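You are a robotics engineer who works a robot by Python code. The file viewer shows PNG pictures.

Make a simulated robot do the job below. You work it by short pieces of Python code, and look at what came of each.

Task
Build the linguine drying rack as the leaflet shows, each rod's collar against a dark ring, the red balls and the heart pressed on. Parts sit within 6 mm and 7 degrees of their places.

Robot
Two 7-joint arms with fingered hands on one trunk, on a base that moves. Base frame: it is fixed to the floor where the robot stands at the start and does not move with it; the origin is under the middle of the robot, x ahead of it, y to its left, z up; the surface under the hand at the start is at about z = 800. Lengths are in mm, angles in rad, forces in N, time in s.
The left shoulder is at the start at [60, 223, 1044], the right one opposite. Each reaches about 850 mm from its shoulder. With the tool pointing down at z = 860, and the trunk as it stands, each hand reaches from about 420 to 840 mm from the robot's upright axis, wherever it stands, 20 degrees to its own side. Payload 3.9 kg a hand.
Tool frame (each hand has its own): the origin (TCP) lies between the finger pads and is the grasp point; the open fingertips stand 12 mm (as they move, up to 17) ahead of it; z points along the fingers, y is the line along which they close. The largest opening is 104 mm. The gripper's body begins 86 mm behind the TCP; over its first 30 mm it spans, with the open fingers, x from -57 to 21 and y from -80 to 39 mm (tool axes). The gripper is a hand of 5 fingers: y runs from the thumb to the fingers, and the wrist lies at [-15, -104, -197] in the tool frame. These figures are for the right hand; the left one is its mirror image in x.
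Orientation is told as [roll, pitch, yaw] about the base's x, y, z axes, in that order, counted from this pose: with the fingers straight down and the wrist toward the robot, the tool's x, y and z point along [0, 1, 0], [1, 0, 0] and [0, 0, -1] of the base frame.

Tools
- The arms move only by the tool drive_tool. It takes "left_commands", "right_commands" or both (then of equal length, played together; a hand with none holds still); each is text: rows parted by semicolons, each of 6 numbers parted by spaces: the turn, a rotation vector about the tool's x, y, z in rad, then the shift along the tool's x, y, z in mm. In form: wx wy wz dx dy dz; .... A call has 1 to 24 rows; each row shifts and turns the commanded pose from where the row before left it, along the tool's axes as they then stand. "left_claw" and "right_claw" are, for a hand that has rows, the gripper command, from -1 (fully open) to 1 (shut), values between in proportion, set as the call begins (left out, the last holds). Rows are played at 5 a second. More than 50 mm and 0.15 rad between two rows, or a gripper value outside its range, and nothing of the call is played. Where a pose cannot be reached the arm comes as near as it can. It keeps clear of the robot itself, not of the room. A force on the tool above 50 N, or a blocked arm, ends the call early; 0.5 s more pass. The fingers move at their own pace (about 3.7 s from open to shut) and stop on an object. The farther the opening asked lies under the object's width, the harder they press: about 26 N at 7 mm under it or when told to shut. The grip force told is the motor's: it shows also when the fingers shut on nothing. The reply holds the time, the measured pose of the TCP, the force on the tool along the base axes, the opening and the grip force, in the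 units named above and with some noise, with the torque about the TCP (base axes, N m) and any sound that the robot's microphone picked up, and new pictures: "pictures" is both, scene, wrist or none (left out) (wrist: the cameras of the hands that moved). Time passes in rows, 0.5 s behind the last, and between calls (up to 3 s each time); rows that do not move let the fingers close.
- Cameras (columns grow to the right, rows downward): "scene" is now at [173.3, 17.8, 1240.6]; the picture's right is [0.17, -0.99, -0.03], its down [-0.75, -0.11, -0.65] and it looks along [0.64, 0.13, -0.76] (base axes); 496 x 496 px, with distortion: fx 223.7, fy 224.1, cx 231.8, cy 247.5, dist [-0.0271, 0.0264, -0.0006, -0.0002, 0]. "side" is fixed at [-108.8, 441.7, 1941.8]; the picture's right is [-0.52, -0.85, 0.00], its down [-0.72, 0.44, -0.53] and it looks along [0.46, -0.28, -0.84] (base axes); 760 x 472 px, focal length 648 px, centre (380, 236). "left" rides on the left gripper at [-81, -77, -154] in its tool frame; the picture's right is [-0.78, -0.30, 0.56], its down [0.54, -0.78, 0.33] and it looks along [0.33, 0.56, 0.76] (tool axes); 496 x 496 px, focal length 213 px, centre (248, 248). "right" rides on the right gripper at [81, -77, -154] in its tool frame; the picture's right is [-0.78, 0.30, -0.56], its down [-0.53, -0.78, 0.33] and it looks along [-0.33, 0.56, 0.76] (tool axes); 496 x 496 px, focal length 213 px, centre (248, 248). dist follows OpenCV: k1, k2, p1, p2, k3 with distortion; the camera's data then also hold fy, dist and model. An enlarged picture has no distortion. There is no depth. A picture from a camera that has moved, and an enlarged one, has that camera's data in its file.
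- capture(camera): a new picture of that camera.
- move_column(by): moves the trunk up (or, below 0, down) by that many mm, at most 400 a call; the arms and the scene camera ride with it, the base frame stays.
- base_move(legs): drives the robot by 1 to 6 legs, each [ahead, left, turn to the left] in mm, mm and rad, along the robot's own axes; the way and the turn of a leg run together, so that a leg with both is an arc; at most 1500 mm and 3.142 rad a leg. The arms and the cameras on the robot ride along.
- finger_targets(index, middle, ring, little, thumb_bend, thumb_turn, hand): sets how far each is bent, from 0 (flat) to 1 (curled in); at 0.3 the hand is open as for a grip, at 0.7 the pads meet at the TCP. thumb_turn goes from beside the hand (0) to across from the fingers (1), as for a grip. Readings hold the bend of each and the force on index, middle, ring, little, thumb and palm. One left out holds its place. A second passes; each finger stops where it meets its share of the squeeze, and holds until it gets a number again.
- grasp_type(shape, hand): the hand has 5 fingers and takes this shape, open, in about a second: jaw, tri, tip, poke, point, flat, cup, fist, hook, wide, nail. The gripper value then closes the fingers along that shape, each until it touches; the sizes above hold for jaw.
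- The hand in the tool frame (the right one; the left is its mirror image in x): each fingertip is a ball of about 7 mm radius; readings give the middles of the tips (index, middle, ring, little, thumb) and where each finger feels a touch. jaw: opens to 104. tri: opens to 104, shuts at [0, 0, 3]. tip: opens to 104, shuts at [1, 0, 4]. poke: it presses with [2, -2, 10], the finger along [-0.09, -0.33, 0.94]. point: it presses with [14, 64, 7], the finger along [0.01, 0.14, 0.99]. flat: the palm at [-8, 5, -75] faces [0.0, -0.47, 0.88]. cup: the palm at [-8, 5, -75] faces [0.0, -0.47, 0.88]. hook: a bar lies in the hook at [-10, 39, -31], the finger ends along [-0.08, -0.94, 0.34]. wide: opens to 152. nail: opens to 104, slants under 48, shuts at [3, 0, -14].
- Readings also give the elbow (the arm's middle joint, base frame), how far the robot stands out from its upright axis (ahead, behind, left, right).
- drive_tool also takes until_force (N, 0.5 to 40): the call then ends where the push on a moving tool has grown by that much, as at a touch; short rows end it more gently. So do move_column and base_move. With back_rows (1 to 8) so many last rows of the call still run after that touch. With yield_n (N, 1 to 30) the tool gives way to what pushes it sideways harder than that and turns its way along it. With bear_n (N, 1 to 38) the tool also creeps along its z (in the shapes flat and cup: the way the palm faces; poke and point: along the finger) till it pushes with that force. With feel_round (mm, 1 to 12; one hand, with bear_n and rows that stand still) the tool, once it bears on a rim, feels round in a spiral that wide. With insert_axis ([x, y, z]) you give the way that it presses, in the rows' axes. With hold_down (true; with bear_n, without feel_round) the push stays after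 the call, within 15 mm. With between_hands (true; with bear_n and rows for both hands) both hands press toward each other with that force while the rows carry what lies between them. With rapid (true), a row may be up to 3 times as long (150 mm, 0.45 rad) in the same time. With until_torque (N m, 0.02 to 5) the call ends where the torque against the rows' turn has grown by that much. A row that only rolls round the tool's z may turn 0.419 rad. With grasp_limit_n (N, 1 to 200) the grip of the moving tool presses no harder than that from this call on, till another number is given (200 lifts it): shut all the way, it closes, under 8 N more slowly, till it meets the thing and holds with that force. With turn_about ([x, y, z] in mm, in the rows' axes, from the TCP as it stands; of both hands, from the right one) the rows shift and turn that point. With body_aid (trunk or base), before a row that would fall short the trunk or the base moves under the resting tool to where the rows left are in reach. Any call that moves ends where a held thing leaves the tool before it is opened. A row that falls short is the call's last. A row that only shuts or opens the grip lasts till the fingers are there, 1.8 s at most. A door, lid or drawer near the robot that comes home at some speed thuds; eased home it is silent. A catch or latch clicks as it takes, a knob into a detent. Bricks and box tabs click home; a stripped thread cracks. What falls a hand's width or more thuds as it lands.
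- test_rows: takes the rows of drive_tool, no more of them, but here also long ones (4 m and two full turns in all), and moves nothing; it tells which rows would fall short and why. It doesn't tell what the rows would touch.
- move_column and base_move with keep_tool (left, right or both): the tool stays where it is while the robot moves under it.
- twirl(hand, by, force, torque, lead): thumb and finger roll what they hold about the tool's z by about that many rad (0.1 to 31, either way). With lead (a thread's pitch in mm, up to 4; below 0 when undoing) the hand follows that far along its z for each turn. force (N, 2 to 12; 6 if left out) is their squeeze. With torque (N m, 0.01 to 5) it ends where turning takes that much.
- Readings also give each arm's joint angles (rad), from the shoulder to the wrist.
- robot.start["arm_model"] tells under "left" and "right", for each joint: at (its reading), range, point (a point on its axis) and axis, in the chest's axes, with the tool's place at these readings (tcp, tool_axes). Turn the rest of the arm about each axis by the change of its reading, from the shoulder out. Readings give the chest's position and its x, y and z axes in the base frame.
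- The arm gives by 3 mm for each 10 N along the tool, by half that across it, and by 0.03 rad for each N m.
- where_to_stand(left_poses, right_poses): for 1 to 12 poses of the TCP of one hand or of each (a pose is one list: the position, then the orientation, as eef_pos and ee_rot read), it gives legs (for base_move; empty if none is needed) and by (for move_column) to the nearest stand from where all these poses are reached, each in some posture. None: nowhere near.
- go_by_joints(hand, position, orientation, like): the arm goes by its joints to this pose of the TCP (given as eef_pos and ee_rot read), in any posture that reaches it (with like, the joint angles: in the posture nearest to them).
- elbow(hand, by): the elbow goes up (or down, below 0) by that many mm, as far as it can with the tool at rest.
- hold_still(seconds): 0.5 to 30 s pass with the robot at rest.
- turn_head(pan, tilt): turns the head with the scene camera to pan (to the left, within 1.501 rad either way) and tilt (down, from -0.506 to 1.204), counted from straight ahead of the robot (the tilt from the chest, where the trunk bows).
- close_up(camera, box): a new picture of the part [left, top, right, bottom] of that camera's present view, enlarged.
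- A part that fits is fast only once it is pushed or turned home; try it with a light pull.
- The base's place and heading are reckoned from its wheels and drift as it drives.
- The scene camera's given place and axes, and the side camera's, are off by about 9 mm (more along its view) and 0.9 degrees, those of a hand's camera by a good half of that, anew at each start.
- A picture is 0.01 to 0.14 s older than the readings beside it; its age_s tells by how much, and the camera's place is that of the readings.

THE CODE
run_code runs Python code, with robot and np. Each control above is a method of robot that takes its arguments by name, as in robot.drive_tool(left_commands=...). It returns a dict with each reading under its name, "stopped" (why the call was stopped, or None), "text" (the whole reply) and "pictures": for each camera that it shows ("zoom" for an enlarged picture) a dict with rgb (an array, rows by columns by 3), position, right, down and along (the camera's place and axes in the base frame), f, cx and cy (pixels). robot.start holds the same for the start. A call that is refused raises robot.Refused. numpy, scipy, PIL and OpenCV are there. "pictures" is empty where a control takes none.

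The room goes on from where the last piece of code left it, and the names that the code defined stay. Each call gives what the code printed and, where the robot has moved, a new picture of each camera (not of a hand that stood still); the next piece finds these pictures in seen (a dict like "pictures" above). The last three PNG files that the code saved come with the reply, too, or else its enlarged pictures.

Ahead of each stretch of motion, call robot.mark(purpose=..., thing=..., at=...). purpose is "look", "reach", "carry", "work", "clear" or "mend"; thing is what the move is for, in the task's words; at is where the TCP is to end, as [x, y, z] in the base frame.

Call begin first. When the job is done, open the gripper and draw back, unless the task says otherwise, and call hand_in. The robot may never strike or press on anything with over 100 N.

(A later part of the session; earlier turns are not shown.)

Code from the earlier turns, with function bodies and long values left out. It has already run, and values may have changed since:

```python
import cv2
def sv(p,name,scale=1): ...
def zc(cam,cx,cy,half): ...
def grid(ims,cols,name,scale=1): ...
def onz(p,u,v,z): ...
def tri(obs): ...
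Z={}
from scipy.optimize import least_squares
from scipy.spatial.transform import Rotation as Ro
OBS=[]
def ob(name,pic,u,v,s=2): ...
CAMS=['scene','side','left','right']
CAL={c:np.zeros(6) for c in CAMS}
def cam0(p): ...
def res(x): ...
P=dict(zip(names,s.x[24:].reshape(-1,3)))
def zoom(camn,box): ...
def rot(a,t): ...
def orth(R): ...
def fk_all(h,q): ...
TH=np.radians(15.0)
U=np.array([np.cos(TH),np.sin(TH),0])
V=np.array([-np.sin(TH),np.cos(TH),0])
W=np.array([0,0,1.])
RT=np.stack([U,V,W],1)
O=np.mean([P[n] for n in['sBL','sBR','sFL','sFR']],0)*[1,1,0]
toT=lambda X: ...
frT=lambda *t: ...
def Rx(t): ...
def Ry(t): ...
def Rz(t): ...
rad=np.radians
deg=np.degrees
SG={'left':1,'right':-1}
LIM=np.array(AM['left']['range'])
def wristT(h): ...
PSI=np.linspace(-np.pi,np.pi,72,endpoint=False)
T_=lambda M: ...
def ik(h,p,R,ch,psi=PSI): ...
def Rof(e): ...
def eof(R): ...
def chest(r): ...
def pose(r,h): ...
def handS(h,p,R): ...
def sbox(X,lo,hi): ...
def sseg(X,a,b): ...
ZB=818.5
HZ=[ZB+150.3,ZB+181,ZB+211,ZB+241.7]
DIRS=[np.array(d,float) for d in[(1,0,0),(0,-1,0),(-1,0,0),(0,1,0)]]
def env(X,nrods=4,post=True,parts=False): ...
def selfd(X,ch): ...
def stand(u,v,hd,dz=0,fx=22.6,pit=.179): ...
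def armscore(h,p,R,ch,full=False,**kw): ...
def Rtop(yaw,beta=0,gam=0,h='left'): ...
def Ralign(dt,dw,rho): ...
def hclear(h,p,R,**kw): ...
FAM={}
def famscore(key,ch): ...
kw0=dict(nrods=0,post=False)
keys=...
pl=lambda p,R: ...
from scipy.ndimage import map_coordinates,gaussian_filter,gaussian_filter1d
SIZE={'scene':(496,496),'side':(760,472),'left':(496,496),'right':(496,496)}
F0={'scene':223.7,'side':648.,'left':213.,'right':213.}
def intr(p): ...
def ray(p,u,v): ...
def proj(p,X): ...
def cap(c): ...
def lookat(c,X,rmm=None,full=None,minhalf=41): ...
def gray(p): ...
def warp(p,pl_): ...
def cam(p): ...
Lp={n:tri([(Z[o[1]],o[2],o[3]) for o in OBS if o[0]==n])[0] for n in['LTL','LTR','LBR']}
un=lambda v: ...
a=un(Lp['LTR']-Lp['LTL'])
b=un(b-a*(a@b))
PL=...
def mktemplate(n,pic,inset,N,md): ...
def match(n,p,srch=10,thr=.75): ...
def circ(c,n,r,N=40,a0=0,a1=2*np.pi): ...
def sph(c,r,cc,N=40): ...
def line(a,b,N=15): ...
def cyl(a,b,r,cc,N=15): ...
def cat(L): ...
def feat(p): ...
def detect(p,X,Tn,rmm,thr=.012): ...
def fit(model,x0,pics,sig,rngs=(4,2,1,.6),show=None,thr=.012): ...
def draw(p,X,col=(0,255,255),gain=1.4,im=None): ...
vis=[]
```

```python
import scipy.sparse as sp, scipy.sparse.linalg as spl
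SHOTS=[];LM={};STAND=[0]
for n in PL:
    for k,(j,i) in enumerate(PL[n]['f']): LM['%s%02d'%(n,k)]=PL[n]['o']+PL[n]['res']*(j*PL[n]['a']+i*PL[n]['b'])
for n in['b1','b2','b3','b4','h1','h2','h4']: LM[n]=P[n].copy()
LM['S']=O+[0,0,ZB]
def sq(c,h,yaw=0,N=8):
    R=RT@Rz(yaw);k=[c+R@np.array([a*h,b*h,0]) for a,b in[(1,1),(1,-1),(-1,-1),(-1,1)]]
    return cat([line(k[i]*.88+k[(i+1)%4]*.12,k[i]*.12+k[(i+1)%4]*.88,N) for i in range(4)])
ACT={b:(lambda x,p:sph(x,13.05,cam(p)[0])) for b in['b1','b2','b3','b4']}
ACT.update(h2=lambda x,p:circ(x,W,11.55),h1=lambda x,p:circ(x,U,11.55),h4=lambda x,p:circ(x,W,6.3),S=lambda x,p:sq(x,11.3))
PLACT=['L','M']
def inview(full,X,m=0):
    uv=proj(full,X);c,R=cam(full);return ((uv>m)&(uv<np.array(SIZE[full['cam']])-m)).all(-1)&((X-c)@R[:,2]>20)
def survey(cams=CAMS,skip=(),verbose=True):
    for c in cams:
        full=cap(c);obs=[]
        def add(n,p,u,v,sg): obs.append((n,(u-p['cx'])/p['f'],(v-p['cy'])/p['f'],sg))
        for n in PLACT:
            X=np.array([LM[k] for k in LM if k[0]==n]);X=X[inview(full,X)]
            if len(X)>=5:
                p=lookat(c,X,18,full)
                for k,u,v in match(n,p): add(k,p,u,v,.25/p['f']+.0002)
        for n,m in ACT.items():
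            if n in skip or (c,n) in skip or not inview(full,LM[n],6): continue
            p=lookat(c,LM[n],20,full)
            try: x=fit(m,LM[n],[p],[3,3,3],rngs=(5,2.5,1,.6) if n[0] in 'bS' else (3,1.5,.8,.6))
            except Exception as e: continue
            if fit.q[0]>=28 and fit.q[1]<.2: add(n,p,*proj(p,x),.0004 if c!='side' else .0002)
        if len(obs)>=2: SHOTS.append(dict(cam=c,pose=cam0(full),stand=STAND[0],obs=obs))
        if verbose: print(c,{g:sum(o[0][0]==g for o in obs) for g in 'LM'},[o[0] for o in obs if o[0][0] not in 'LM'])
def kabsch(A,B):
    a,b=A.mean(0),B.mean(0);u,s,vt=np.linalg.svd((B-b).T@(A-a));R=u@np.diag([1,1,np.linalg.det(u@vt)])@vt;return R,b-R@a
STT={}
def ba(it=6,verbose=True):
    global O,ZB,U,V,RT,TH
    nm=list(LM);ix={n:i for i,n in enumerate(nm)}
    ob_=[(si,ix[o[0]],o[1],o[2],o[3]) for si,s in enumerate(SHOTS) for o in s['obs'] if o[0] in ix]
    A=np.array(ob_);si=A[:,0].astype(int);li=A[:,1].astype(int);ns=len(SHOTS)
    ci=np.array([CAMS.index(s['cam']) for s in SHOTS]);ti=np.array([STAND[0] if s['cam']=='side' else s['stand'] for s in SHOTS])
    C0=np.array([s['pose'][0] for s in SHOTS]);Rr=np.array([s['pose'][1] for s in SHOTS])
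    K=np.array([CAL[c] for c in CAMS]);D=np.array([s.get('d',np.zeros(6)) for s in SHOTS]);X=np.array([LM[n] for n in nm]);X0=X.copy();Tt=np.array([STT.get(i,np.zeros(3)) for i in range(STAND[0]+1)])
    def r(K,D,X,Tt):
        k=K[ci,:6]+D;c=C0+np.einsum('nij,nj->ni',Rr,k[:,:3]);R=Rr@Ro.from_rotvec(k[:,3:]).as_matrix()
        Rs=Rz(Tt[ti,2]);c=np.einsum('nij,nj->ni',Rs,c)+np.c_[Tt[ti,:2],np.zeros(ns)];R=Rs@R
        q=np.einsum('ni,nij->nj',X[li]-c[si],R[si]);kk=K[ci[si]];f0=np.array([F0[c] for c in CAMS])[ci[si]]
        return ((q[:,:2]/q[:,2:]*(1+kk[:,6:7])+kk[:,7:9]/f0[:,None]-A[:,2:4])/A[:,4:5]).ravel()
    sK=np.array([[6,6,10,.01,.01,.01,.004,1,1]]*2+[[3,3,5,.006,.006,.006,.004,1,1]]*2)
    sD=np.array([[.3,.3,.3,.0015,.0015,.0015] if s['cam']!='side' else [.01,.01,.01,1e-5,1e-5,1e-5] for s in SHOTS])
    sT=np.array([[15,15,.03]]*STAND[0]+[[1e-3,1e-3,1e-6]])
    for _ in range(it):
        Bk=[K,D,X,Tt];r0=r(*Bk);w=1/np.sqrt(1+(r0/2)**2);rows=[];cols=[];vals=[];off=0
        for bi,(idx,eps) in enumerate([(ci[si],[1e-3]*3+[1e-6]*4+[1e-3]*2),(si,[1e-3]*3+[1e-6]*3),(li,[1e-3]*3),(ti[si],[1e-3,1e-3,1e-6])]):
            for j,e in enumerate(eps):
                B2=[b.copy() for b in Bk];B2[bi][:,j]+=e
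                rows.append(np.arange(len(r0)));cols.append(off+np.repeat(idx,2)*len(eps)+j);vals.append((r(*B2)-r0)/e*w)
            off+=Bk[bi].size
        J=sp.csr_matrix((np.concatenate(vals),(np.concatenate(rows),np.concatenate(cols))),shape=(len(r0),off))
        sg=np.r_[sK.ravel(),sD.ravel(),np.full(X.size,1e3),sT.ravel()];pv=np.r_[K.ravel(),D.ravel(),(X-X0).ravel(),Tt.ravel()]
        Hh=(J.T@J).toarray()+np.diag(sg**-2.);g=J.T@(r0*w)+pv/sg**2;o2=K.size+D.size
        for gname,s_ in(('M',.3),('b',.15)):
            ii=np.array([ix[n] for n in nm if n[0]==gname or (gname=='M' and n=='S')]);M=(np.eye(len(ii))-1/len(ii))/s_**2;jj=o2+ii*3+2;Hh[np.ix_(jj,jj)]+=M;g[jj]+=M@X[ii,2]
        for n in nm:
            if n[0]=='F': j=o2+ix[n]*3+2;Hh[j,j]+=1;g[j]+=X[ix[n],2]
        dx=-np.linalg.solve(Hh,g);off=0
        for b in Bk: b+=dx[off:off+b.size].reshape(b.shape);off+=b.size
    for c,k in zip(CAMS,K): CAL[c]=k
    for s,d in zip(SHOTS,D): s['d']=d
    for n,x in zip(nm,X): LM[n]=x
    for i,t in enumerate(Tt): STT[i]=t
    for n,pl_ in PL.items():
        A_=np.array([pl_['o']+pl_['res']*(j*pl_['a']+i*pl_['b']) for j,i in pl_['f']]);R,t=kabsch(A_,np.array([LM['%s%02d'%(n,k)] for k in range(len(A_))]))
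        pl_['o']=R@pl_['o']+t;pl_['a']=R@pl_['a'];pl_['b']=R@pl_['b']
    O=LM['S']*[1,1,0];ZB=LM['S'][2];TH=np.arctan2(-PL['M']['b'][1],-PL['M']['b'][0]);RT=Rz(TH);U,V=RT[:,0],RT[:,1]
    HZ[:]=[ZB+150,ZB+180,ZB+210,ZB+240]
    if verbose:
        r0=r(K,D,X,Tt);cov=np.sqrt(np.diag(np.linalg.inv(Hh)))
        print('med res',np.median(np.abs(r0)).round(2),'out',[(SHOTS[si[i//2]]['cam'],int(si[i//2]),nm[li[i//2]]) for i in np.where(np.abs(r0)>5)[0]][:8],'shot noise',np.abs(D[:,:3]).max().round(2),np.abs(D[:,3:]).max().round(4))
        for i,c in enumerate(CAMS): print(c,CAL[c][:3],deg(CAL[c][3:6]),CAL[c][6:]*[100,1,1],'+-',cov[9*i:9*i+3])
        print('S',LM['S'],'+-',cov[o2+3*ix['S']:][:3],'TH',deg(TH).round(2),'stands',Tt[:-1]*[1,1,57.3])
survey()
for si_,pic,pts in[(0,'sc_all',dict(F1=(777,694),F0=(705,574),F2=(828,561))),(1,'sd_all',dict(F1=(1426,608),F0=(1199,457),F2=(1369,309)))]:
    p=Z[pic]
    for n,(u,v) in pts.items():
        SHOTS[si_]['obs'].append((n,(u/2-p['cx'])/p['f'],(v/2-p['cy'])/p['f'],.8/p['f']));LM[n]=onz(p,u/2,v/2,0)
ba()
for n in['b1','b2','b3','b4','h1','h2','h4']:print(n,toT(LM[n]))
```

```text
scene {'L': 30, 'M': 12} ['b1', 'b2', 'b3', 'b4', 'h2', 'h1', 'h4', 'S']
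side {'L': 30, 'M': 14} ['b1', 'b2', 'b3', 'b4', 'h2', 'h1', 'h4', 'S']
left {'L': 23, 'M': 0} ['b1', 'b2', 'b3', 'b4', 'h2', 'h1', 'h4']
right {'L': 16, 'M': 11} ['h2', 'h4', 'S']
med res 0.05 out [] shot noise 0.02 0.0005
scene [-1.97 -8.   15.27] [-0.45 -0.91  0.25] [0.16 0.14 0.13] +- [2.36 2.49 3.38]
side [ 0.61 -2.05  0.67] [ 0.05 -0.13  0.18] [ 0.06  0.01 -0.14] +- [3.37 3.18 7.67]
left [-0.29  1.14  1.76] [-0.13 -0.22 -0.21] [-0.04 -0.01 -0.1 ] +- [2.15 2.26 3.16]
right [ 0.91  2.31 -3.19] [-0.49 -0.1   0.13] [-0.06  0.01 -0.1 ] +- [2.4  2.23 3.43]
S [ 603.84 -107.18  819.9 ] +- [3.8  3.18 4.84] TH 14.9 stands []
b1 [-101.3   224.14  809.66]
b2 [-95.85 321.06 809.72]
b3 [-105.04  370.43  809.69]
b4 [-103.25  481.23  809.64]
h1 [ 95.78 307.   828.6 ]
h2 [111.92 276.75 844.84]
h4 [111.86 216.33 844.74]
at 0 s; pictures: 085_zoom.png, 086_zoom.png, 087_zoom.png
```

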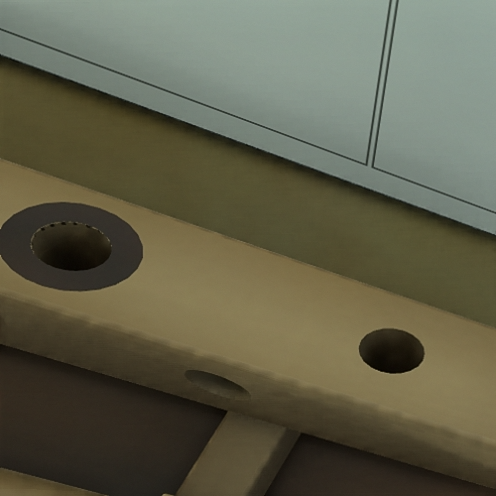

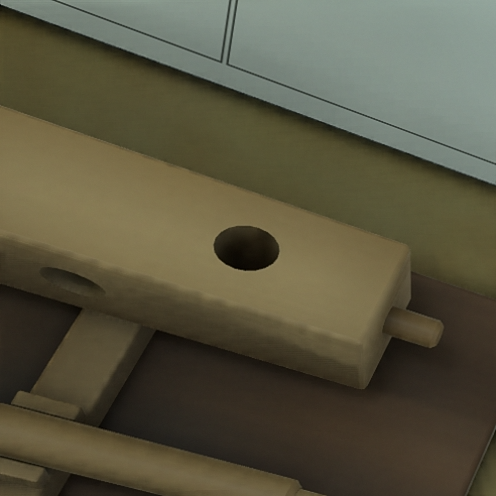

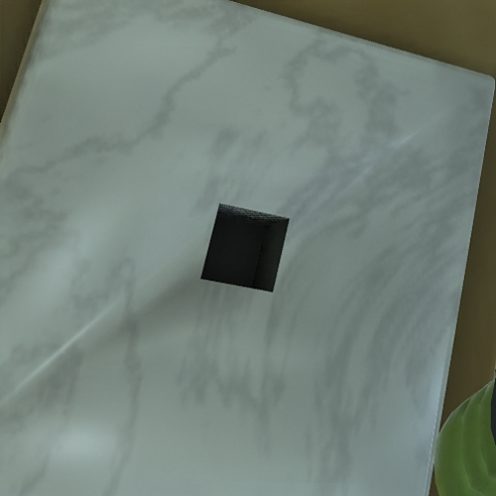

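```python
LAST=[robot.start]
def rep(r,hs=('left','right'),full=False):
    LAST[0]=r
    print('t',r['clock'],'stopped:',r['stopped'], [l for l in r['text'].split('\n') if 'sound' in l.lower() or 'heard' in l.lower()])
    for h in hs:
        print(h,'T',toT(r[h+'_eef_pos']),'rot',np.round(r[h+'_ee_rot'],3),'F',np.array(r[h+'_force'])@RT,'M',np.array(r[h+'_torque'])@RT,'w',r[h+'_grip_width'],'g',r[h+'_grip_force'],'\n   q',r[h+'_joint angles'],'ff',r[h+'_finger forces'])
        if full: print('   tips',r[h+'_fingertips'],[ (k,r[k]) for k in r if k.startswith(h) and 'touch' in k])
def blank(): sv(np.zeros((8,8,3),np.uint8),'z.png')
robot.mark(purpose='reach',thing='post',at=[float(x) for x in frT(112,350,828)])
r=robot.move_column(by=190);print(r['text']);LAST[0]=r
survey(['scene','left','right']);ba();blank()
```

```text
clock: 3.0
left_eef_pos: [383.3, 333.3, 1215.9]
left_ee_rot: [-0.001, -0.002, 0.002]
left_force: [-0.4, 0.1, -0.4]
left_torque: [0.0, 0.03, -0.01]
left_grip_width: 103.5
left_grip_force: 0.1
left_shape: jaw
left_bend: [0.3, 0.3, 0.3, 0.3, 0.3, 0.97]
left_finger forces: [0.0, 0.0, 0.0, 0.0, 0.1, 0.0]
left_fingertips: [[-6.0, 57.5, 3.1], [11.0, 59.4, 4.0], [27.9, 59.6, 0.2], [42.3, 56.7, -18.8], [0.1, -58.9, 1.5]]
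left_joint angles: [1.14, 1.164, -0.379, 2.14, 1.335, -1.876, 0.705]
left_elbow: [143.2, 523.3, 1202.8]
right_eef_pos: [592.5, -89.7, 1265.3]
right_ee_rot: [-0.003, -0.001, 0.0]
right_force: [0.4, 0.4, -0.5]
right_torque: [-0.03, 0.02, 0.02]
right_grip_width: 103.8
right_grip_force: 0.1
right_shape: jaw
right_bend: [0.3, 0.3, 0.3, 0.3, 0.3, 0.97]
right_finger forces: [0.1, 0.0, 0.0, 0.0, 0.0, 0.1]
right_fingertips: [[5.7, 57.2, 2.3], [-10.6, 59.1, 4.2], [-28.8, 59.4, -0.4], [-42.7, 57.5, -18.9], [-0.1, -59.2, 1.9]]
right_joint angles: [1.906, 0.365, -1.391, 1.243, -1.873, 1.534, -2.285]
right_elbow: [306.6, -323.5, 1349.4]
trunk travel left (down, up): [-359.0, 33.0]
robot x, y, heading: [-1.2, -0.1, -0.003]
stands out: [669.0, 328.0, 602.0, 393.0]
chest position: [-26.6, -0.0, 1244.0]
chest axes: [[1.0, 0.0, -0.0063], [0.0, 1.0, -0.0013], [0.0063, 0.0013, 1.0]]
head pan, tilt: [0.171, 0.684]
scene {'L': 30, 'M': 13} ['b1', 'b2', 'b3', 'h2', 'h1', 'S']
left {'L': 28, 'M': 8} ['b1', 'b2', 'b3', 'b4', 'h2', 'h1', 'h4', 'S']
right {'L': 24, 'M': 12} ['b1', 'h2', 'h1', 'h4', 'S']
med res 0.09 out [] shot noise 0.18 0.001
scene [ -2.44 -10.67  14.42] [-0.7  -0.89  0.13] [-0.07 -0.18  0.21] +- [2.18 1.93 2.83]
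side [-1.6  -3.09  2.95] [0.07 0.05 0.02] [ 0.    0.05 -0.25] +- [2.95 2.57 4.69]
left [-0.69  0.21  0.02] [-0.19 -0.06 -0.28] [-0.1  -0.13  0.07] +- [2.04 1.95 2.69]
right [ 1.39  2.16 -5.06] [-0.62 -0.01 -0.05] [ 0.02 -0.22 -0.09] +- [2.06 2.08 2.83]
S [ 602.27 -107.77  823.31] +- [2.47 2.3  2.69] TH 14.95 stands []
at 3 s; pictures: scene, right, left, side, z.png
```

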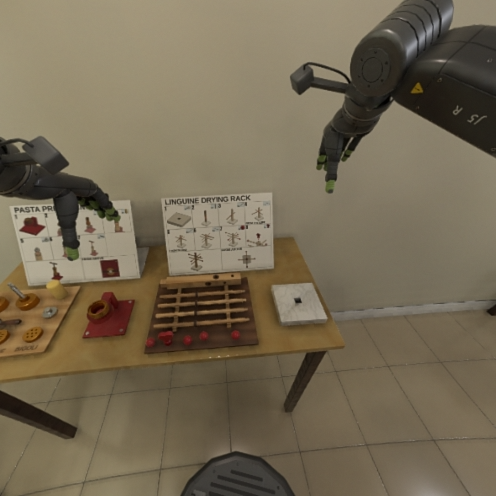

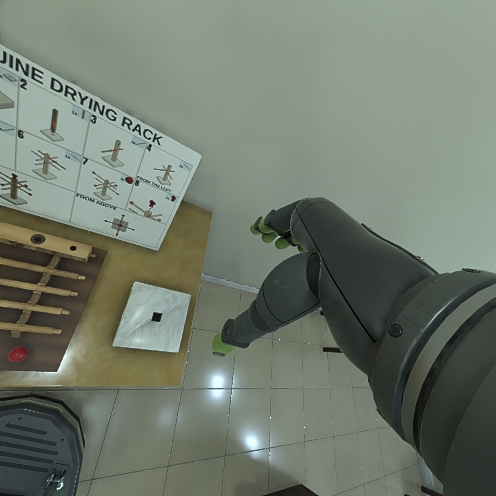

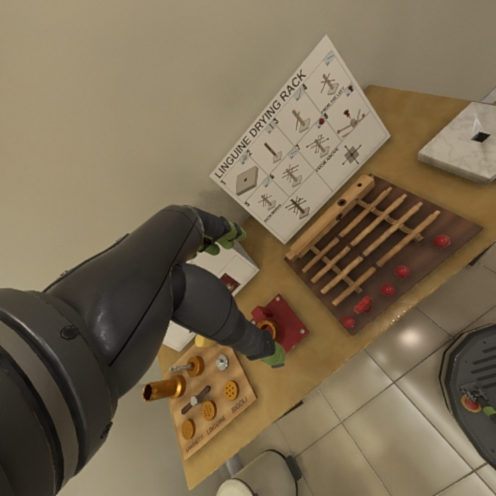

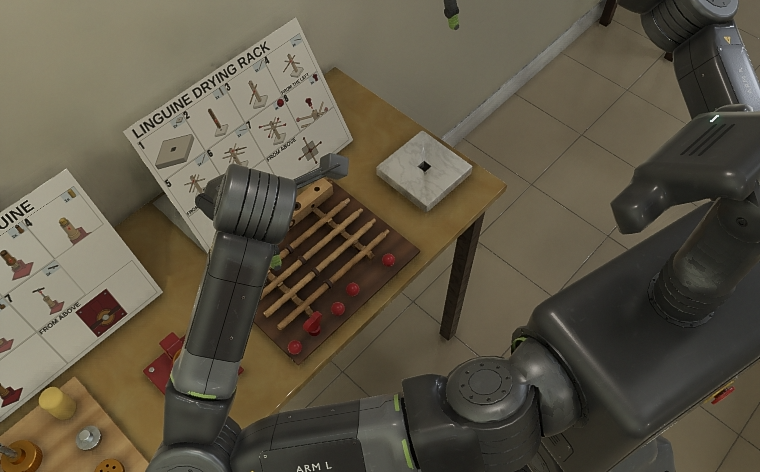

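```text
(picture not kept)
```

```python
for n in['b1','b2','b3','b4','h1','h2','h4']:print(n,toT(LM[n]))
def stand2(u,v,hd): return stand(u,v,hd,195,-25.4,.006)
keys=[('postpick','left'),('rodpick','left'),('rodpick','right'),('rodpick2','right'),('hold','right'),('rod1','left'),('rod2','left'),('rod3','left'),('rod4','right'),('ball1_55','left'),('ball2_0','right'),('ball2_30','right'),('ball3_0','right'),('ball3_55','right'),('ball3_55','left'),('ball4_0','left'),('heart','left'),('bpick55','left'),('bpick55','right'),('bpick0','left'),('bpick0','right')]
print(' '*18,' '.join((k[0][:1]+k[0][-4:]+k[1][0]).rjust(6) for k in keys))
for s_ in [(u,v,hd) for u in(-400,-370,-340) for v,hd in((220,-20),(220,-30),(260,-20),(260,-30),(300,-25),(300,-35))]:
    ch=stand2(*s_);print('%-18s'%(s_,),' '.join('%6d'%famscore(k,ch)[0] for k in keys))
```

```text
b1 [-101.06  223.51  812.89]
b2 [-95.68 320.16 812.94]
b3 [-104.84  369.36  812.9 ]
b4 [-103.12  479.74  812.83]
h1 [ 95.47 306.05 831.03]
h2 [111.59 275.95 847.26]
h4 [111.55 215.71 847.26]
                   ppickl rpickl rpickr rick2r hholdr rrod1l rrod2l rrod3l rrod4r b1_55l bl2_0r b2_30r bl3_0r b3_55r b3_55l bl4_0l heartl bck55l bck55r bick0l bick0r
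(-400, 220, -20)       86     36    -12     12     93     50     80     41     98   -100    100    133     42    105     40    121     31     81     58     52     42
(-400, 220, -30)       76     24    -27     -1     93     52     87     87     99   -100     72    114     52    111     48    118     30     84     66     42     26
(-400, 260, -20)       72     39      6     28     93     56     76   -100     97   -100     81    120     50    110     31    129     24     71     71     50     54
(-400, 260, -30)       75     26     -9     14     89     58     90     74     98   -100     19     82     65    117     44    122     21     73     86     38     39
(-400, 300, -25)       66     39     15     40     85     69     75     -7     95   -100   -100     65     68    114     39    133     17     63     94     44     60
(-400, 300, -35)       66     26      0     21     58     72     90     74    119   -100   -100   -100     80    111     50    118     14     66     99     32     49
(-370, 220, -20)       71     26     -9     12     93     40     85     74     81   -100    105    149     38     98     21    122     26     79     31     41     34
(-370, 220, -30)       58     15    -22      0     93     52     87     94     98   -100     95    126     46    110     29    103     23     84     41     32     26
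(-370, 260, -20)       66     30      8     25     93     39     76     60     87   -100     89    134     45    105     23    127     18     69     44     39     45
(-370, 260, -30)       62     18     -4     16     93     52     90     94     97   -100     60    105     54    108     35    107     17     72     60     29     39
(-370, 300, -25)       66     30     18     35     93     45     74     59     96   -100     36     90     63    110     16    123     12     62     69     34     49
(-370, 300, -35)       61     18      4     21     68     60     92     94    102   -100   -100     36     73    108     32    103     12     66     89     24     49
(-340, 220, -20)       62     17     -7      7     93     15     90     94     67   -100    110    153     35     78      9    107     22     78     18     32     31
(-340, 220, -30)       55      8    -19      1     93     33     88     94     86     23     97    137     37     99     14     88     25     84     18     24     26
(-340, 260, -20)       66     22      9     17     93     17     77     79     70   -100     93    136     42     99     14    111     15     68     18     29     46
(-340, 260, -30)       50     11     -3     13     93     34     91     94     93     -7     82    124     49    102     25     92     16     73     35     21     40
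(-340, 300, -25)       66     23      1     31     93     32     75     75     91   -100     67    109     59    105      8    108      9     62     43     25     49
(-340, 300, -35)       50     13     -9     25     93     48     92     94     96   -100   -100     67     68    104     21     90     11     68     65     16     49
at 3 s; pictures: none, as the robot has not moved
```

```python
def legto(u,v,hd):
    x,y,a=LAST[0]['robot x, y, heading'];t=TH+rad(hd)-a;d=Rz(-a-t/2)@(frT(u,v,0)-[x,y,0])/np.sinc(t/2/np.pi)
    return [round(float(d[0]),1),round(float(d[1]),1),round(float(t),4)]
leg=legto(-360,280,-24);print(leg)
r=robot.base_move(legs=[leg]);rep(r);print(r['robot x, y, heading'],r['chest position'],r['stands out'])
STAND[0]+=1
survey(['scene','left','right']);ba();blank()
print(toT(r['robot x, y, heading'][:2]+[0]))
```

```text
[177.4, 84.6, -0.1549]
t 5.2 stopped: None []
left T [ 130.03  432.15 1215.2 ] rot [-0.    0.   -0.15] F [ 0.36 -0.2  -0.1 ] M [-0.01 -0.02  0.  ] w 103.5 g 0.0 
   q [1.145, 1.161, -0.38, 2.138, 1.337, -1.883, 0.709] ff [0.0, 0.2, 0.0, 0.0, 0.0, 0.0]
right T [ 151.64  -40.01 1265.5 ] rot [-0.    0.   -0.15] F [-0.33  0.71  0.6 ] M [-0.01 -0.03  0.01] w 103.8 g 0.0 
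   q [1.906, 0.367, -1.391, 1.246, -1.873, 1.534, -2.285] ff [0.0, 0.0, 0.0, 0.1, 0.0, 0.0]
[189.6, 71.3, -0.15] [161.9, 77.4, 1243.9] [669.0, 327.0, 601.0, 394.0]
scene {'L': 30, 'M': 11} ['b1', 'b2', 'b3', 'b4', 'h2', 'h1', 'h4', 'S']
left {'L': 29, 'M': 0} ['b4', 'h2', 'h1', 'h4']
right {'L': 14, 'M': 9} ['S']
med res 0.11 out [] shot noise 0.4 0.001
scene [ -2.55 -10.7   14.46] [-0.71 -0.83  0.14] [-0.12  0.04  0.13] +- [2.11 1.8  2.67]
side [-1.15 -4.62  4.04] [ 0.07 -0.04 -0.11] [ 0.01 -0.04 -0.32] +- [3.05 2.4  4.4 ]
left [-0.26  0.68 -0.43] [-0.17 -0.07 -0.28] [ 0.02 -0.11  0.14] +- [1.98 1.88 2.56]
right [ 1.67  1.54 -5.55] [-0.67 -0.07 -0.07] [ 0.1  -0.29 -0.14] +- [2.01 2.   2.68]
S [ 604.89 -107.01  823.44] +- [2.26 2.23 2.54] TH 15.13 stands [[ 2.59 -1.    0.17]]
[-354.37  280.51    0.  ]
at 5 s; pictures: scene, right, left, side, z.png
```

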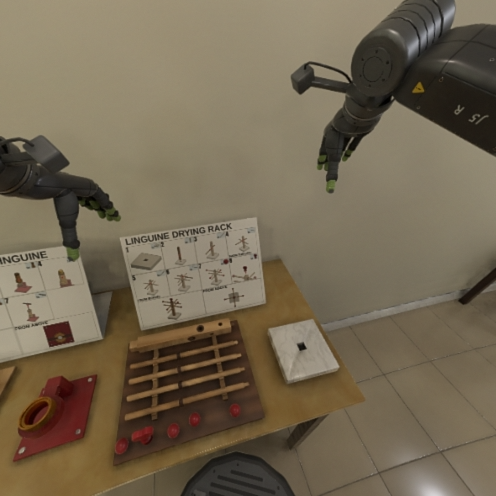

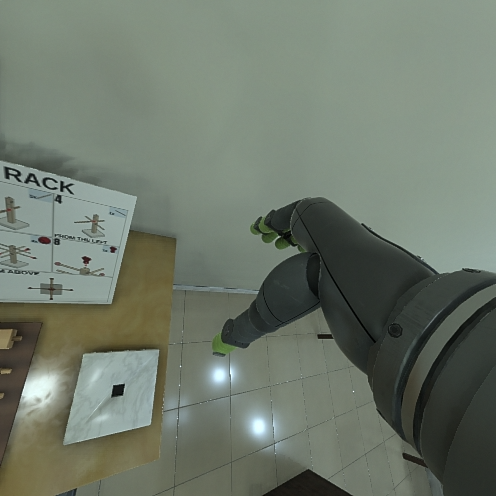

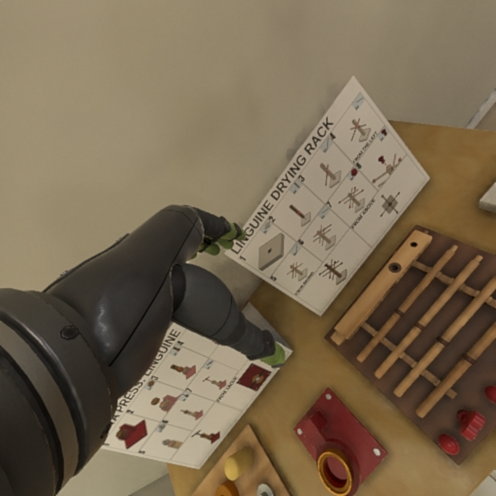

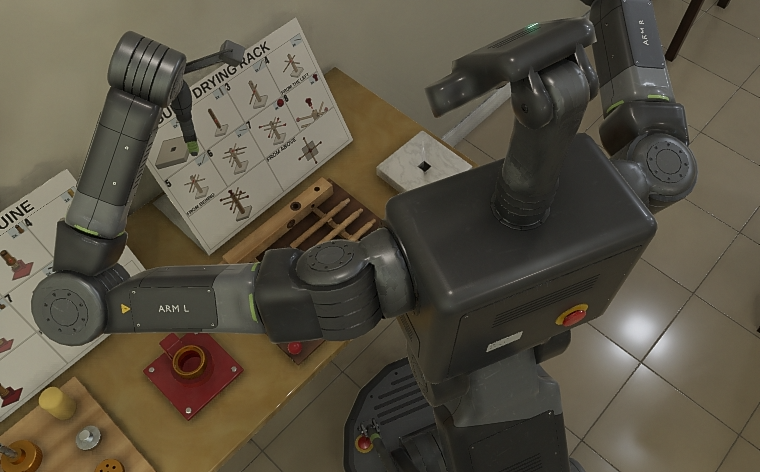

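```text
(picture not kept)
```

```python
from math import comb
CMD={h:pose(LAST[0],h) for h in SG}
def rv(R): return Ro.from_matrix(R).as_rotvec()
def rm(v): return Ro.from_rotvec(v).as_matrix()
def bez(ctrl):
    """de Casteljau over poses"""
    def f(t):
        L=list(ctrl)
        while len(L)>1: L=[(a[0]+(b[0]-a[0])*t,a[1]@rm(rv(a[1].T@b[1])*t)) for a,b in zip(L,L[1:])]
        return L[0]
    return f
def plen(ctrl,vm,wm):
    f=bez(ctrl);ts=np.linspace(0,1,81);Ps=[f(t) for t in ts]
    d=[max(np.linalg.norm(b[0]-a[0])/vm,np.linalg.norm(rv(a[1].T@b[1]))/wm)+1e-9 for a,b in zip(Ps,Ps[1:])]
    return f,ts,np.r_[0,np.cumsum(d)]
def mkpath(ctrls,vm=42,wm=.14,n=None,start=None):
    start=start or CMD
    Ls={h:plen([start[h]]+list(c),vm,wm) for h,c in ctrls.items()}
    tot=max(l[2][-1] for l in Ls.values())
    n=n or int(np.ceil(tot+(1.6 if tot>1.5 else 0)))
    w=np.ones(n)
    if n>=4: w[0]=.5;w[-1]=.3;w[-2]=.65
    s=np.cumsum(w)/w.sum()
    return {h:[f(np.interp(x*S[-1],S,ts)) for x in s] for h,(f,ts,S) in Ls.items()}
def rows(h,path,start=None):
    p,R=start or CMD[h];out=[]
    for p2,R2 in path:
        out.append('%.5f %.5f %.5f %.3f %.3f %.3f'%(*rv(R.T@R2),*(R.T@(p2-p))));p,R=p2,R2
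    return '; '.join(out)
def test(paths):
    kw={}
    for h,pa in paths.items():
        if len(pa)>24: pa=[pa[i] for i in np.linspace(1,len(pa)-1,24).round().astype(int)]
        kw[h+'_commands']=rows(h,pa)
    print(robot.test_rows(**kw)['text'])
def drive(paths,claw={},quiet=False,full=False,**kw):
    n=len(list(paths.values())[0]);k=int(np.ceil(n/24));b=np.linspace(0,n,k+1).round().astype(int)
    for i in range(k):
        a=dict(kw)
        for h,pa in paths.items():
            a[h+'_commands']=rows(h,pa[b[i]:b[i+1]])
            if h in claw and i==0:a[h+'_claw']=float(claw[h])
        r=robot.drive_tool(**a);LAST[0]=r
        for h,pa in paths.items():
            m=pose(r,h);e=pa[b[i+1]-1]
            if r['stopped'] or 'yield_n' in kw or 'bear_n' in kw or np.linalg.norm(m[0]-e[0])>15: CMD[h]=m
            else: CMD[h]=e
            if not quiet: print(h,'err T',(m[0]-e[0])@RT,'deg',deg(rv(m[1]@e[1].T))@RT)
        if r['stopped']:break
    if not quiet or r['stopped']: rep(r,list(paths),full)
    return r
def sim(h,path,q0=None,held=None,every=3,**kw):
    q=np.array(q0 if q0 is not None else LAST[0][h+'_joint angles']);ch=chest(LAST[0])
    for i,(p,R) in enumerate(path):
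        o=armscore(h,p,R,ch,full=True,**kw)
        if o is None: print(i,'out of reach');continue
        sc,Q,E=o;jm=np.minimum(Q-LIM[:,0],LIM[:,1]-Q).min(2)
        d=np.linalg.norm(Q-q,axis=2)+np.maximum(0,.15-jm)*3;j=np.unravel_index(d.argmin(),d.shape);dq=np.abs(Q[j]-q).max();q=Q[j]
        X,r_=handS(h,p,R);D={k:(v-r_).min() for k,v in env(X,parts=True,**kw).items()};km=min(D,key=D.get);s=''
        if held is not None:
            Xh=p+held[0]@R.T;D2={k:v.min()-held[1] for k,v in env(Xh,parts=True,**kw).items()};D2['self']=selfd(Xh,ch).min()-held[1];k2=min(D2,key=D2.get);s='held %s %.0f'%(k2,D2[k2])
        if i%every==0 or i==len(path)-1 or dq>.45 or sc[j]<5: print(i,'T',toT(p).round(),'q',q,'dq %.2f'%dq,'arm %.0f'%sc[j],'hand %s %.0f'%(km,D[km]),s)
    return q
cw=lambda w:1-2*w/104
def hold(h,n): return [CMD[h]]*n
for n in['b1','b2','b3','b4','h1','h2','h4']:print(n,toT(LM[n]))
# post model: origin at shoulder centre, z up the post, ring1 at -x, ring2 at +y
def postmodel(c,R,p,parts='rtbp'):
    cc=cam(p)[0];L=[];cl=(cc-c)@R
    if 'r' in parts:
        for i,d in enumerate(DIRS):
            for sgn,r_ in((-1,11.5),(1,6.3)):
                ce=sgn*d*16+[0,0,150+30*i]
                if VIS[id(p)]@(sgn*d)>.2: L.append(circ(c+R@ce,R@d,r_,24))
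    if 't' in parts or 'b' in parts:
        for key,hh,z0,z1,N in(('t',10.9,-19,-7,8),('b',15.6,8,262,30)):
            if key not in parts: continue
            v=VIS[id(p)];sx,sy=np.sign(v[:2])
            for a,b in((sx,-sy),(-sx,sy)): L.append(line(c+R@[a*hh,b*hh,z0],c+R@[a*hh,b*hh,z1],N))
    if 'p' in parts: L.append(cyl(c+R@[0,0,275],c+R@[0,0,280],4,cc,4))
    return cat(L)
VIS={}
def fitpost(c,R,pics,parts='rb',sig=(3,3,3,.03,.03,.03),**kw):
    for p in pics: VIS[id(p)]=un((cam(p)[0]-c-R[:,2]*190)@R)
    x=fit(lambda x,p:postmodel(c+x[:3]+R[:,2]*150-rm(x[3:])@R[:,2]*150,rm(x[3:])@R,p,parts),np.zeros(6),pics,sig,**kw)
    return c+x[:3]+R[:,2]*150-rm(x[3:])@R[:,2]*150,rm(x[3:])@R
Rp0=rot(U,np.pi/2)@RT;cp0=LM['h2']-16*W+180*V
vis=[];pics=[lookat(c,[cp0+V*25,cp0-V*285],25) for c in['scene','side','left']]
cp0,Rp0=fitpost(cp0,Rp0,pics,rngs=(2,1,.6),show=vis);print(toT(cp0),deg(rv(Rp0@(rot(U,np.pi/2)@RT).T))@RT,fit.q)
grid(vis,3,'a.png')
Rg=Rtop(0,15,0,'left');pg=cp0-116*V+W*2
RH=rot(U,np.pi/2)@Rtop(0,15,0,'right');pH=frT(0,0,ZB+95)
pa=mkpath({'left':[(pg+W*170,Rg),(pg+W*50,Rg)],'right':[(pH-RH[:,2]*170+W*80,RH),(pH-RH[:,2]*110,RH)]})
for h in pa: sim(h,pa[h],**kw0)
test(pa)
```

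```text
b1 [-101.07  223.61  813.25]
b2 [-95.64 320.17 813.3 ]
b3 [-104.76  369.33  813.27]
b4 [-102.96  479.6   813.17]
h1 [ 95.4  306.03 831.44]
h2 [111.52 275.94 847.65]
h4 [111.48 215.72 847.63]
[111.92 455.77 831.74] [ 0.13  1.25 -0.09] (416, 0.22)
0 T [ 128.  426. 1201.] q [ 1.12  1.15 -0.4   2.17  1.29 -1.88  0.75] dq 0.05 arm 19 hand wall 199 
3 T [ 121.  392. 1117.] q [ 1.17  1.12 -0.81  2.3   1.04 -1.83  1.05] dq 0.17 arm 26 hand leaf 180 
6 T [ 116.  364. 1031.] q [ 1.11  0.98 -1.09  2.29  0.75 -1.89  1.28] dq 0.10 arm 18 hand leaf 144 
9 T [113. 344. 943.] q [ 1.08  0.86 -1.38  2.17  0.56 -1.84  1.48] dq 0.07 arm 24 hand leaf 103 
12 T [112. 340. 884.] q [ 0.98  0.81 -1.44  2.07  0.43 -1.78  1.53] dq 0.02 arm 35 hand leaf 76 
0 T [ 142.  -46. 1255.] q [ 1.88  0.43 -1.39  1.29 -1.83  1.49 -2.28] dq 0.06 arm 78 hand wall 196 
3 T [  99.  -80. 1188.] q [ 1.61  0.75 -1.23  1.5  -1.62  1.23 -2.36] dq 0.12 arm 96 hand wall 240 
6 T [  56. -109. 1113.] q [ 1.28  0.96 -1.13  1.49 -1.19  0.98 -2.75] dq 0.16 arm 38 hand base 271 
8 T [  28. -122. 1054.] q [ 0.87  0.9  -0.74  1.35 -1.02  1.09 -3.04] dq 0.19 arm -6 hand base 211 
9 T [  14. -125. 1018.] q [ 0.65  0.74 -0.41  1.23 -1.12  1.28 -3.12] dq 0.33 arm -18 hand base 175 
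10 T [   4. -120.  981.] q [ 1.52  0.84 -2.32  1.12 -2.68 -1.11 -0.86] dq 2.39 arm 27 hand base 137 
12 T [   0. -106.  947.] q [ 1.4   0.81 -2.26  1.06 -2.66 -1.13 -0.92] dq 0.03 arm 30 hand base 99 
right hand would fall short: row 10, 11, 12, 13 (row 10: joint 7 at its end (1 is at the shoulder); short by 9.0 mm and 0.035 rad; another posture of the arm reaches the last pose; with body_aid the robot looks for a place from which the rows are in reach)
left fingertips at the last pose, as now bent (base frame): [[681.0, 260.0, 881.0], [677.0, 276.0, 885.0], [674.0, 291.0, 893.0], [669.0, 300.0, 915.0], [566.0, 234.0, 884.0]]
right fingertips at the last pose, as now bent (base frame): [[687.0, -191.0, 953.0], [689.0, -194.0, 936.0], [691.0, -202.0, 921.0], [695.0, -224.0, 911.0], [574.0, -224.0, 947.0]]
at 5 s; pictures: scene, side
```

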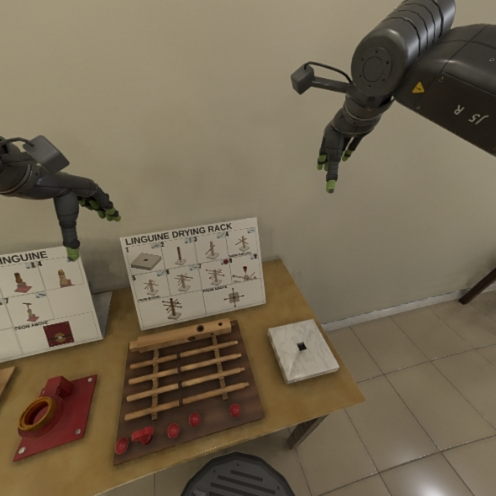

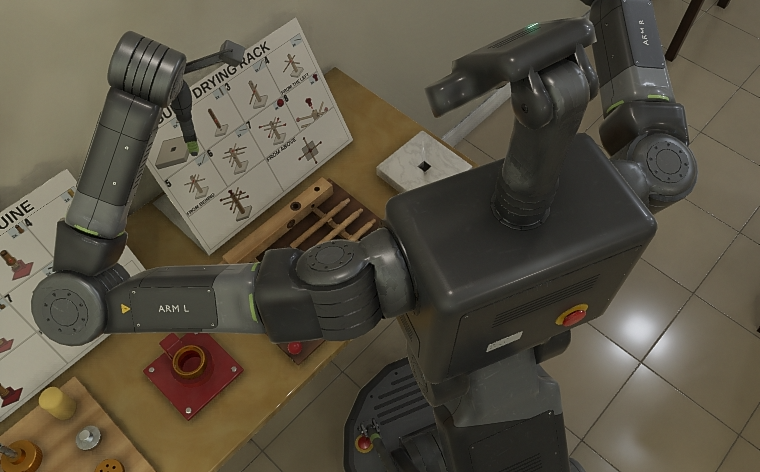

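```python
grid(vis,2,'a.png',1.25)
def opts(h,p,R,lo=0,**kw):
    o=armscore(h,p,R,chest(LAST[0]),full=True,**kw)
    if o is None: print('out of reach');return
    sc,Q,E=o
    for f in(0,1):
        for i in range(0,72,3):
            if sc[f,i]>lo: print(f,round(deg(PSI[i])),Q[f,i],round(sc[f,i]),toT(E[i]).round())
opts('right',pH-RH[:,2]*110,RH,**kw0)
Rpl=rot(U,-np.pi/2)@Rg;opts('left',frT(0,2,ZB+116),Rpl,**kw0)
```

```text
0 -135 [ 1.48  0.07  2.46  1.06 -1.15 -1.89 -1.17] 15 [-155.  -91. 1196.]
0 -15 [ 0.6   0.12  0.58  1.06  1.14 -1.89 -0.17] 17 [-277.  -51.  985.]
0 0 [ 0.54  0.23  0.36  1.06  1.38 -1.76 -0.12] 37 [-306.  -74.  981.]
0 15 [ 0.51  0.35  0.14  1.06  1.6  -1.63 -0.11] 57 [-332. -100.  985.]
0 30 [ 0.51  0.48 -0.08  1.06  1.82 -1.49 -0.13] 78 [-353. -128.  998.]
0 45 [ 0.54  0.61 -0.33  1.06  2.05 -1.36 -0.18] 97 [-368. -156. 1018.]
0 60 [ 0.61  0.72 -0.6   1.06  2.3  -1.25 -0.26] 85 [-376. -181. 1045.]
0 75 [ 0.73  0.81 -0.92  1.06  2.56 -1.16 -0.37] 45 [-376. -202. 1075.]
0 90 [ 0.9   0.87 -1.27  1.06  2.84 -1.1  -0.51] 3 [-368. -218. 1108.]
0 120 [ 1.29  0.85 -2.03  1.06 -2.85 -1.1  -0.82] 2 [-332. -230. 1171.]
0 135 [ 1.44  0.78 -2.37  1.06 -2.57 -1.16 -0.96] 30 [-306. -225. 1197.]
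1 -135 [1.48 0.07 2.46 1.06 1.99 1.89 1.97] 15 [-155.  -91. 1196.]
1 -15 [ 0.6   0.12  0.58  1.06 -2.    1.89  2.97] 4 [-277.  -51.  985.]
1 45 [ 0.54  0.61 -0.33  1.06 -1.09  1.36  2.96] 6 [-368. -156. 1018.]
1 60 [ 0.61  0.72 -0.6   1.06 -0.84  1.25  2.88] 19 [-376. -181. 1045.]
1 75 [ 0.73  0.81 -0.92  1.06 -0.58  1.16  2.77] 35 [-376. -202. 1075.]
1 90 [ 0.9   0.87 -1.27  1.06 -0.3   1.1   2.63] 56 [-368. -218. 1108.]
1 105 [ 1.1   0.89 -1.65  1.06 -0.    1.08  2.48] 79 [-353. -227. 1140.]
1 120 [ 1.29  0.85 -2.03  1.06  0.29  1.1   2.32] 81 [-332. -230. 1171.]
1 135 [ 1.44  0.78 -2.37  1.06  0.57  1.16  2.18] 30 [-306. -225. 1197.]
0 15 [ 0.15  0.13 -0.84  1.82 -0.53 -0.59  2.13] 26 [-189.  483.  923.]
0 30 [ 0.31  0.25 -1.04  1.82 -0.61 -0.71  2.43] 33 [-131.  496.  940.]
0 45 [ 0.5   0.33 -1.27  1.82 -0.64 -0.84  2.68] 29 [-77. 498. 969.]
0 60 [ 0.71  0.37 -1.51  1.82 -0.63 -0.96  2.9 ] 16 [ -29.  488. 1006.]
0 90 [ 1.12  0.29 -1.99  1.82 -0.52 -1.2  -2.98] 3 [  35.  437. 1097.]
0 105 [ 1.3   0.19 -2.21  1.82 -0.43 -1.29 -2.78] 34 [  46.  399. 1144.]
0 120 [ 1.45  0.06 -2.4   1.82 -0.33 -1.37 -2.57] 25 [  43.  356. 1187.]
0 135 [ 1.57 -0.1  -2.56  1.82 -0.21 -1.43 -2.36] 0 [  25.  311. 1225.]
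1 15 [ 0.15  0.13 -0.84  1.82  2.62  0.59 -1.01] 26 [-189.  483.  923.]
1 30 [ 0.31  0.25 -1.04  1.82  2.53  0.71 -0.71] 33 [-131.  496.  940.]
1 45 [ 0.5   0.33 -1.27  1.82  2.5   0.84 -0.46] 29 [-77. 498. 969.]
1 60 [ 0.71  0.37 -1.51  1.82  2.52  0.96 -0.24] 52 [ -29.  488. 1006.]
1 75 [ 0.92  0.35 -1.76  1.82  2.56  1.08 -0.04] 45 [   9.  467. 1050.]
1 90 [ 1.12  0.29 -1.99  1.82  2.63  1.2   0.16] 35 [  35.  437. 1097.]
1 105 [ 1.3   0.19 -2.21  1.82  2.71  1.29  0.36] 22 [  46.  399. 1144.]
1 120 [ 1.45  0.06 -2.4   1.82  2.82  1.37  0.57] 7 [  43.  356. 1187.]
at 5 s; pictures: a.png
```

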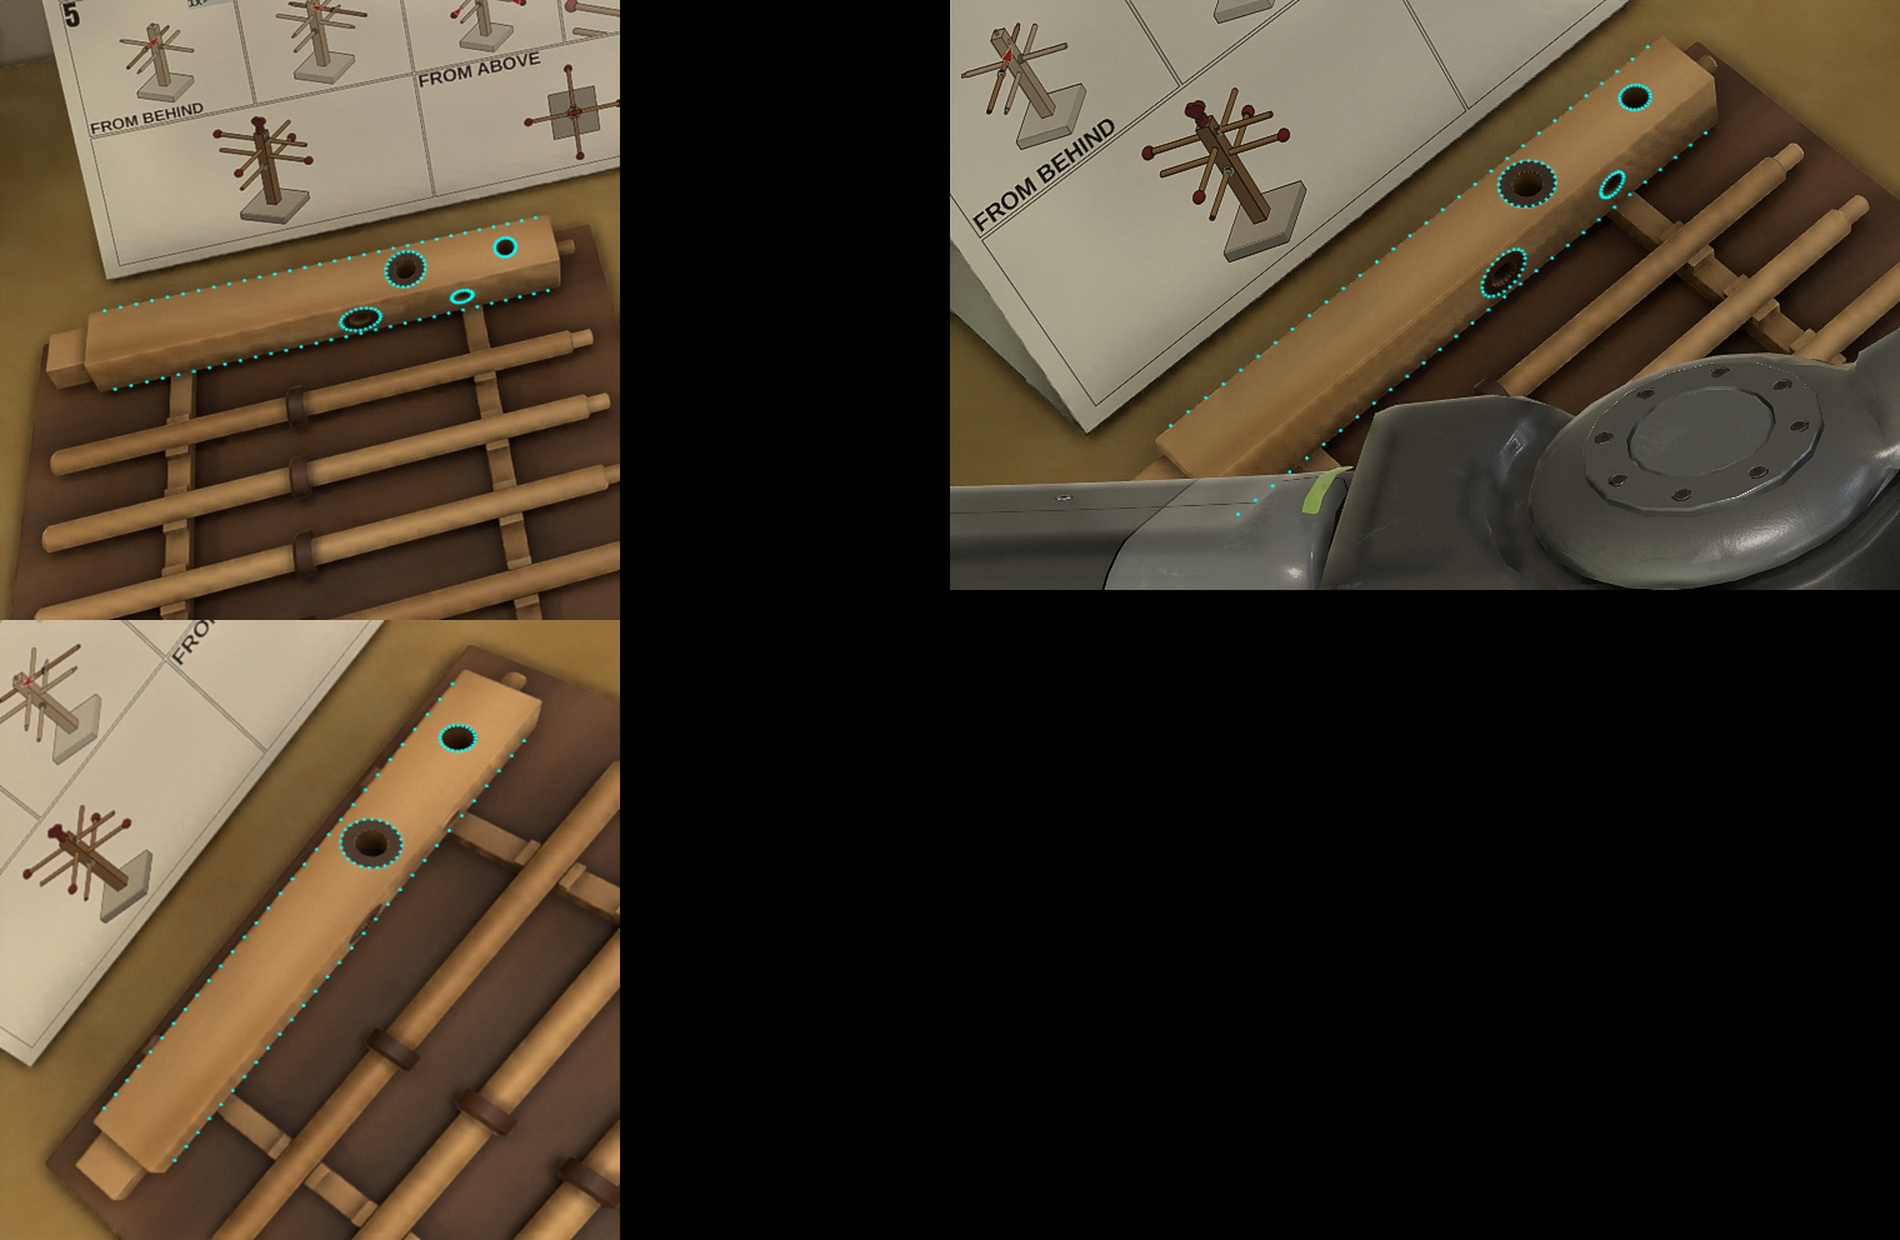

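```python
for be in(30,40):
    Rg=Rtop(0,be,0,'left');print(be,'pick');opts('left',pg,Rg,lo=12,**kw0);print('place');opts('left',frT(0,2,ZB+116),rot(U,-np.pi/2)@Rg,lo=12,**kw0)
p1=lookat('side',frT(-10,620,860),70);p2=lookat('scene',frT(-10,620,860),70)
X=np.array([frT(u,v,z_) for u in(-70,80) for v in(550,690) for z_ in np.linspace(795,900,8)])
grid([draw(p1,X),draw(p2,X)],2,'a.png')
```

```text
30 pick
0 0 [ 0.12 -0.04 -0.29  1.83 -0.77 -1.64  0.35] 18 [-212.  442.  921.]
0 15 [ 0.19  0.15 -0.47  1.83 -0.6  -1.77  0.52] 35 [-168.  486.  927.]
0 30 [ 0.3   0.32 -0.66  1.83 -0.4  -1.88  0.71] 18 [-121.  521.  947.]
0 75 [ 0.88  0.62 -1.46  1.83  0.29 -1.91  1.39] 14 [  11.  552. 1066.]
0 90 [ 1.12  0.61 -1.77  1.83  0.5  -1.83  1.59] 26 [  42.  536. 1117.]
0 105 [ 1.34  0.54 -2.06  1.83  0.69 -1.71  1.78] 44 [  63.  508. 1168.]
0 120 [ 1.53  0.43 -2.31  1.83  0.85 -1.56  1.93] 38 [  72.  470. 1215.]
1 0 [ 0.12 -0.04 -0.29  1.83  2.37  1.64 -2.79] 18 [-212.  442.  921.]
1 15 [ 0.19  0.15 -0.47  1.83  2.54  1.77 -2.62] 35 [-168.  486.  927.]
1 30 [ 0.3   0.32 -0.66  1.83  2.74  1.88 -2.43] 18 [-121.  521.  947.]
1 90 [ 1.12  0.61 -1.77  1.83 -2.64  1.83 -1.55] 26 [  42.  536. 1117.]
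1 105 [ 1.34  0.54 -2.06  1.83 -2.45  1.71 -1.37] 44 [  63.  508. 1168.]
1 120 [ 1.53  0.43 -2.31  1.83 -2.29  1.56 -1.21] 38 [  72.  470. 1215.]
place
0 15 [ 0.22  0.08 -0.85  1.89 -0.33 -0.93  1.8 ] 31 [-175.  458.  927.]
0 30 [ 0.39  0.2  -1.04  1.89 -0.33 -1.    2.05] 43 [-116.  473.  947.]
0 45 [ 0.58  0.29 -1.25  1.89 -0.31 -1.07  2.29] 50 [-62. 477. 979.]
0 60 [ 0.79  0.33 -1.48  1.89 -0.27 -1.14  2.53] 71 [ -15.  470. 1021.]
0 75 [ 1.    0.33 -1.71  1.89 -0.22 -1.19  2.76] 36 [  22.  452. 1070.]
0 120 [ 1.56  0.06 -2.33  1.89 -0.02 -1.27 -2.83] 26 [  46.  352. 1225.]
40 pick
0 15 [ 0.24  0.11 -0.53  1.71 -0.73 -1.83  0.47] 26 [-160.  468.  930.]
0 105 [ 1.32  0.44 -2.06  1.71  0.74 -1.83  1.69] 27 [  61.  475. 1156.]
0 120 [ 1.48  0.33 -2.31  1.71  0.93 -1.67  1.83] 39 [  67.  438. 1201.]
1 15 [ 0.24  0.11 -0.53  1.71  2.41  1.83 -2.67] 26 [-160.  468.  930.]
1 105 [ 1.32  0.44 -2.06  1.71 -2.4   1.83 -1.46] 27 [  61.  475. 1156.]
1 120 [ 1.48  0.33 -2.31  1.71 -2.22  1.67 -1.32] 39 [  67.  438. 1201.]
place
0 15 [ 0.28  0.03 -0.86  1.9  -0.28 -1.16  1.66] 40 [-164.  433.  932.]
0 30 [ 0.45  0.15 -1.04  1.9  -0.23 -1.21  1.89] 61 [-106.  448.  953.]
0 45 [ 0.64  0.23 -1.24  1.9  -0.16 -1.26  2.12] 72 [-53. 454. 987.]
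0 60 [ 0.85  0.28 -1.45  1.9  -0.09 -1.28  2.35] 92 [  -7.  449. 1031.]
0 75 [ 1.06  0.28 -1.67  1.9  -0.01 -1.29  2.58] 64 [  27.  434. 1083.]
0 90 [ 1.26  0.24 -1.89  1.9   0.07 -1.29  2.81] 29 [  48.  411. 1139.]
0 135 [ 1.77 -0.11 -2.43  1.9   0.27 -1.17 -2.79] 20 [  19.  307. 1291.]
at 5 s; pictures: a.png
```

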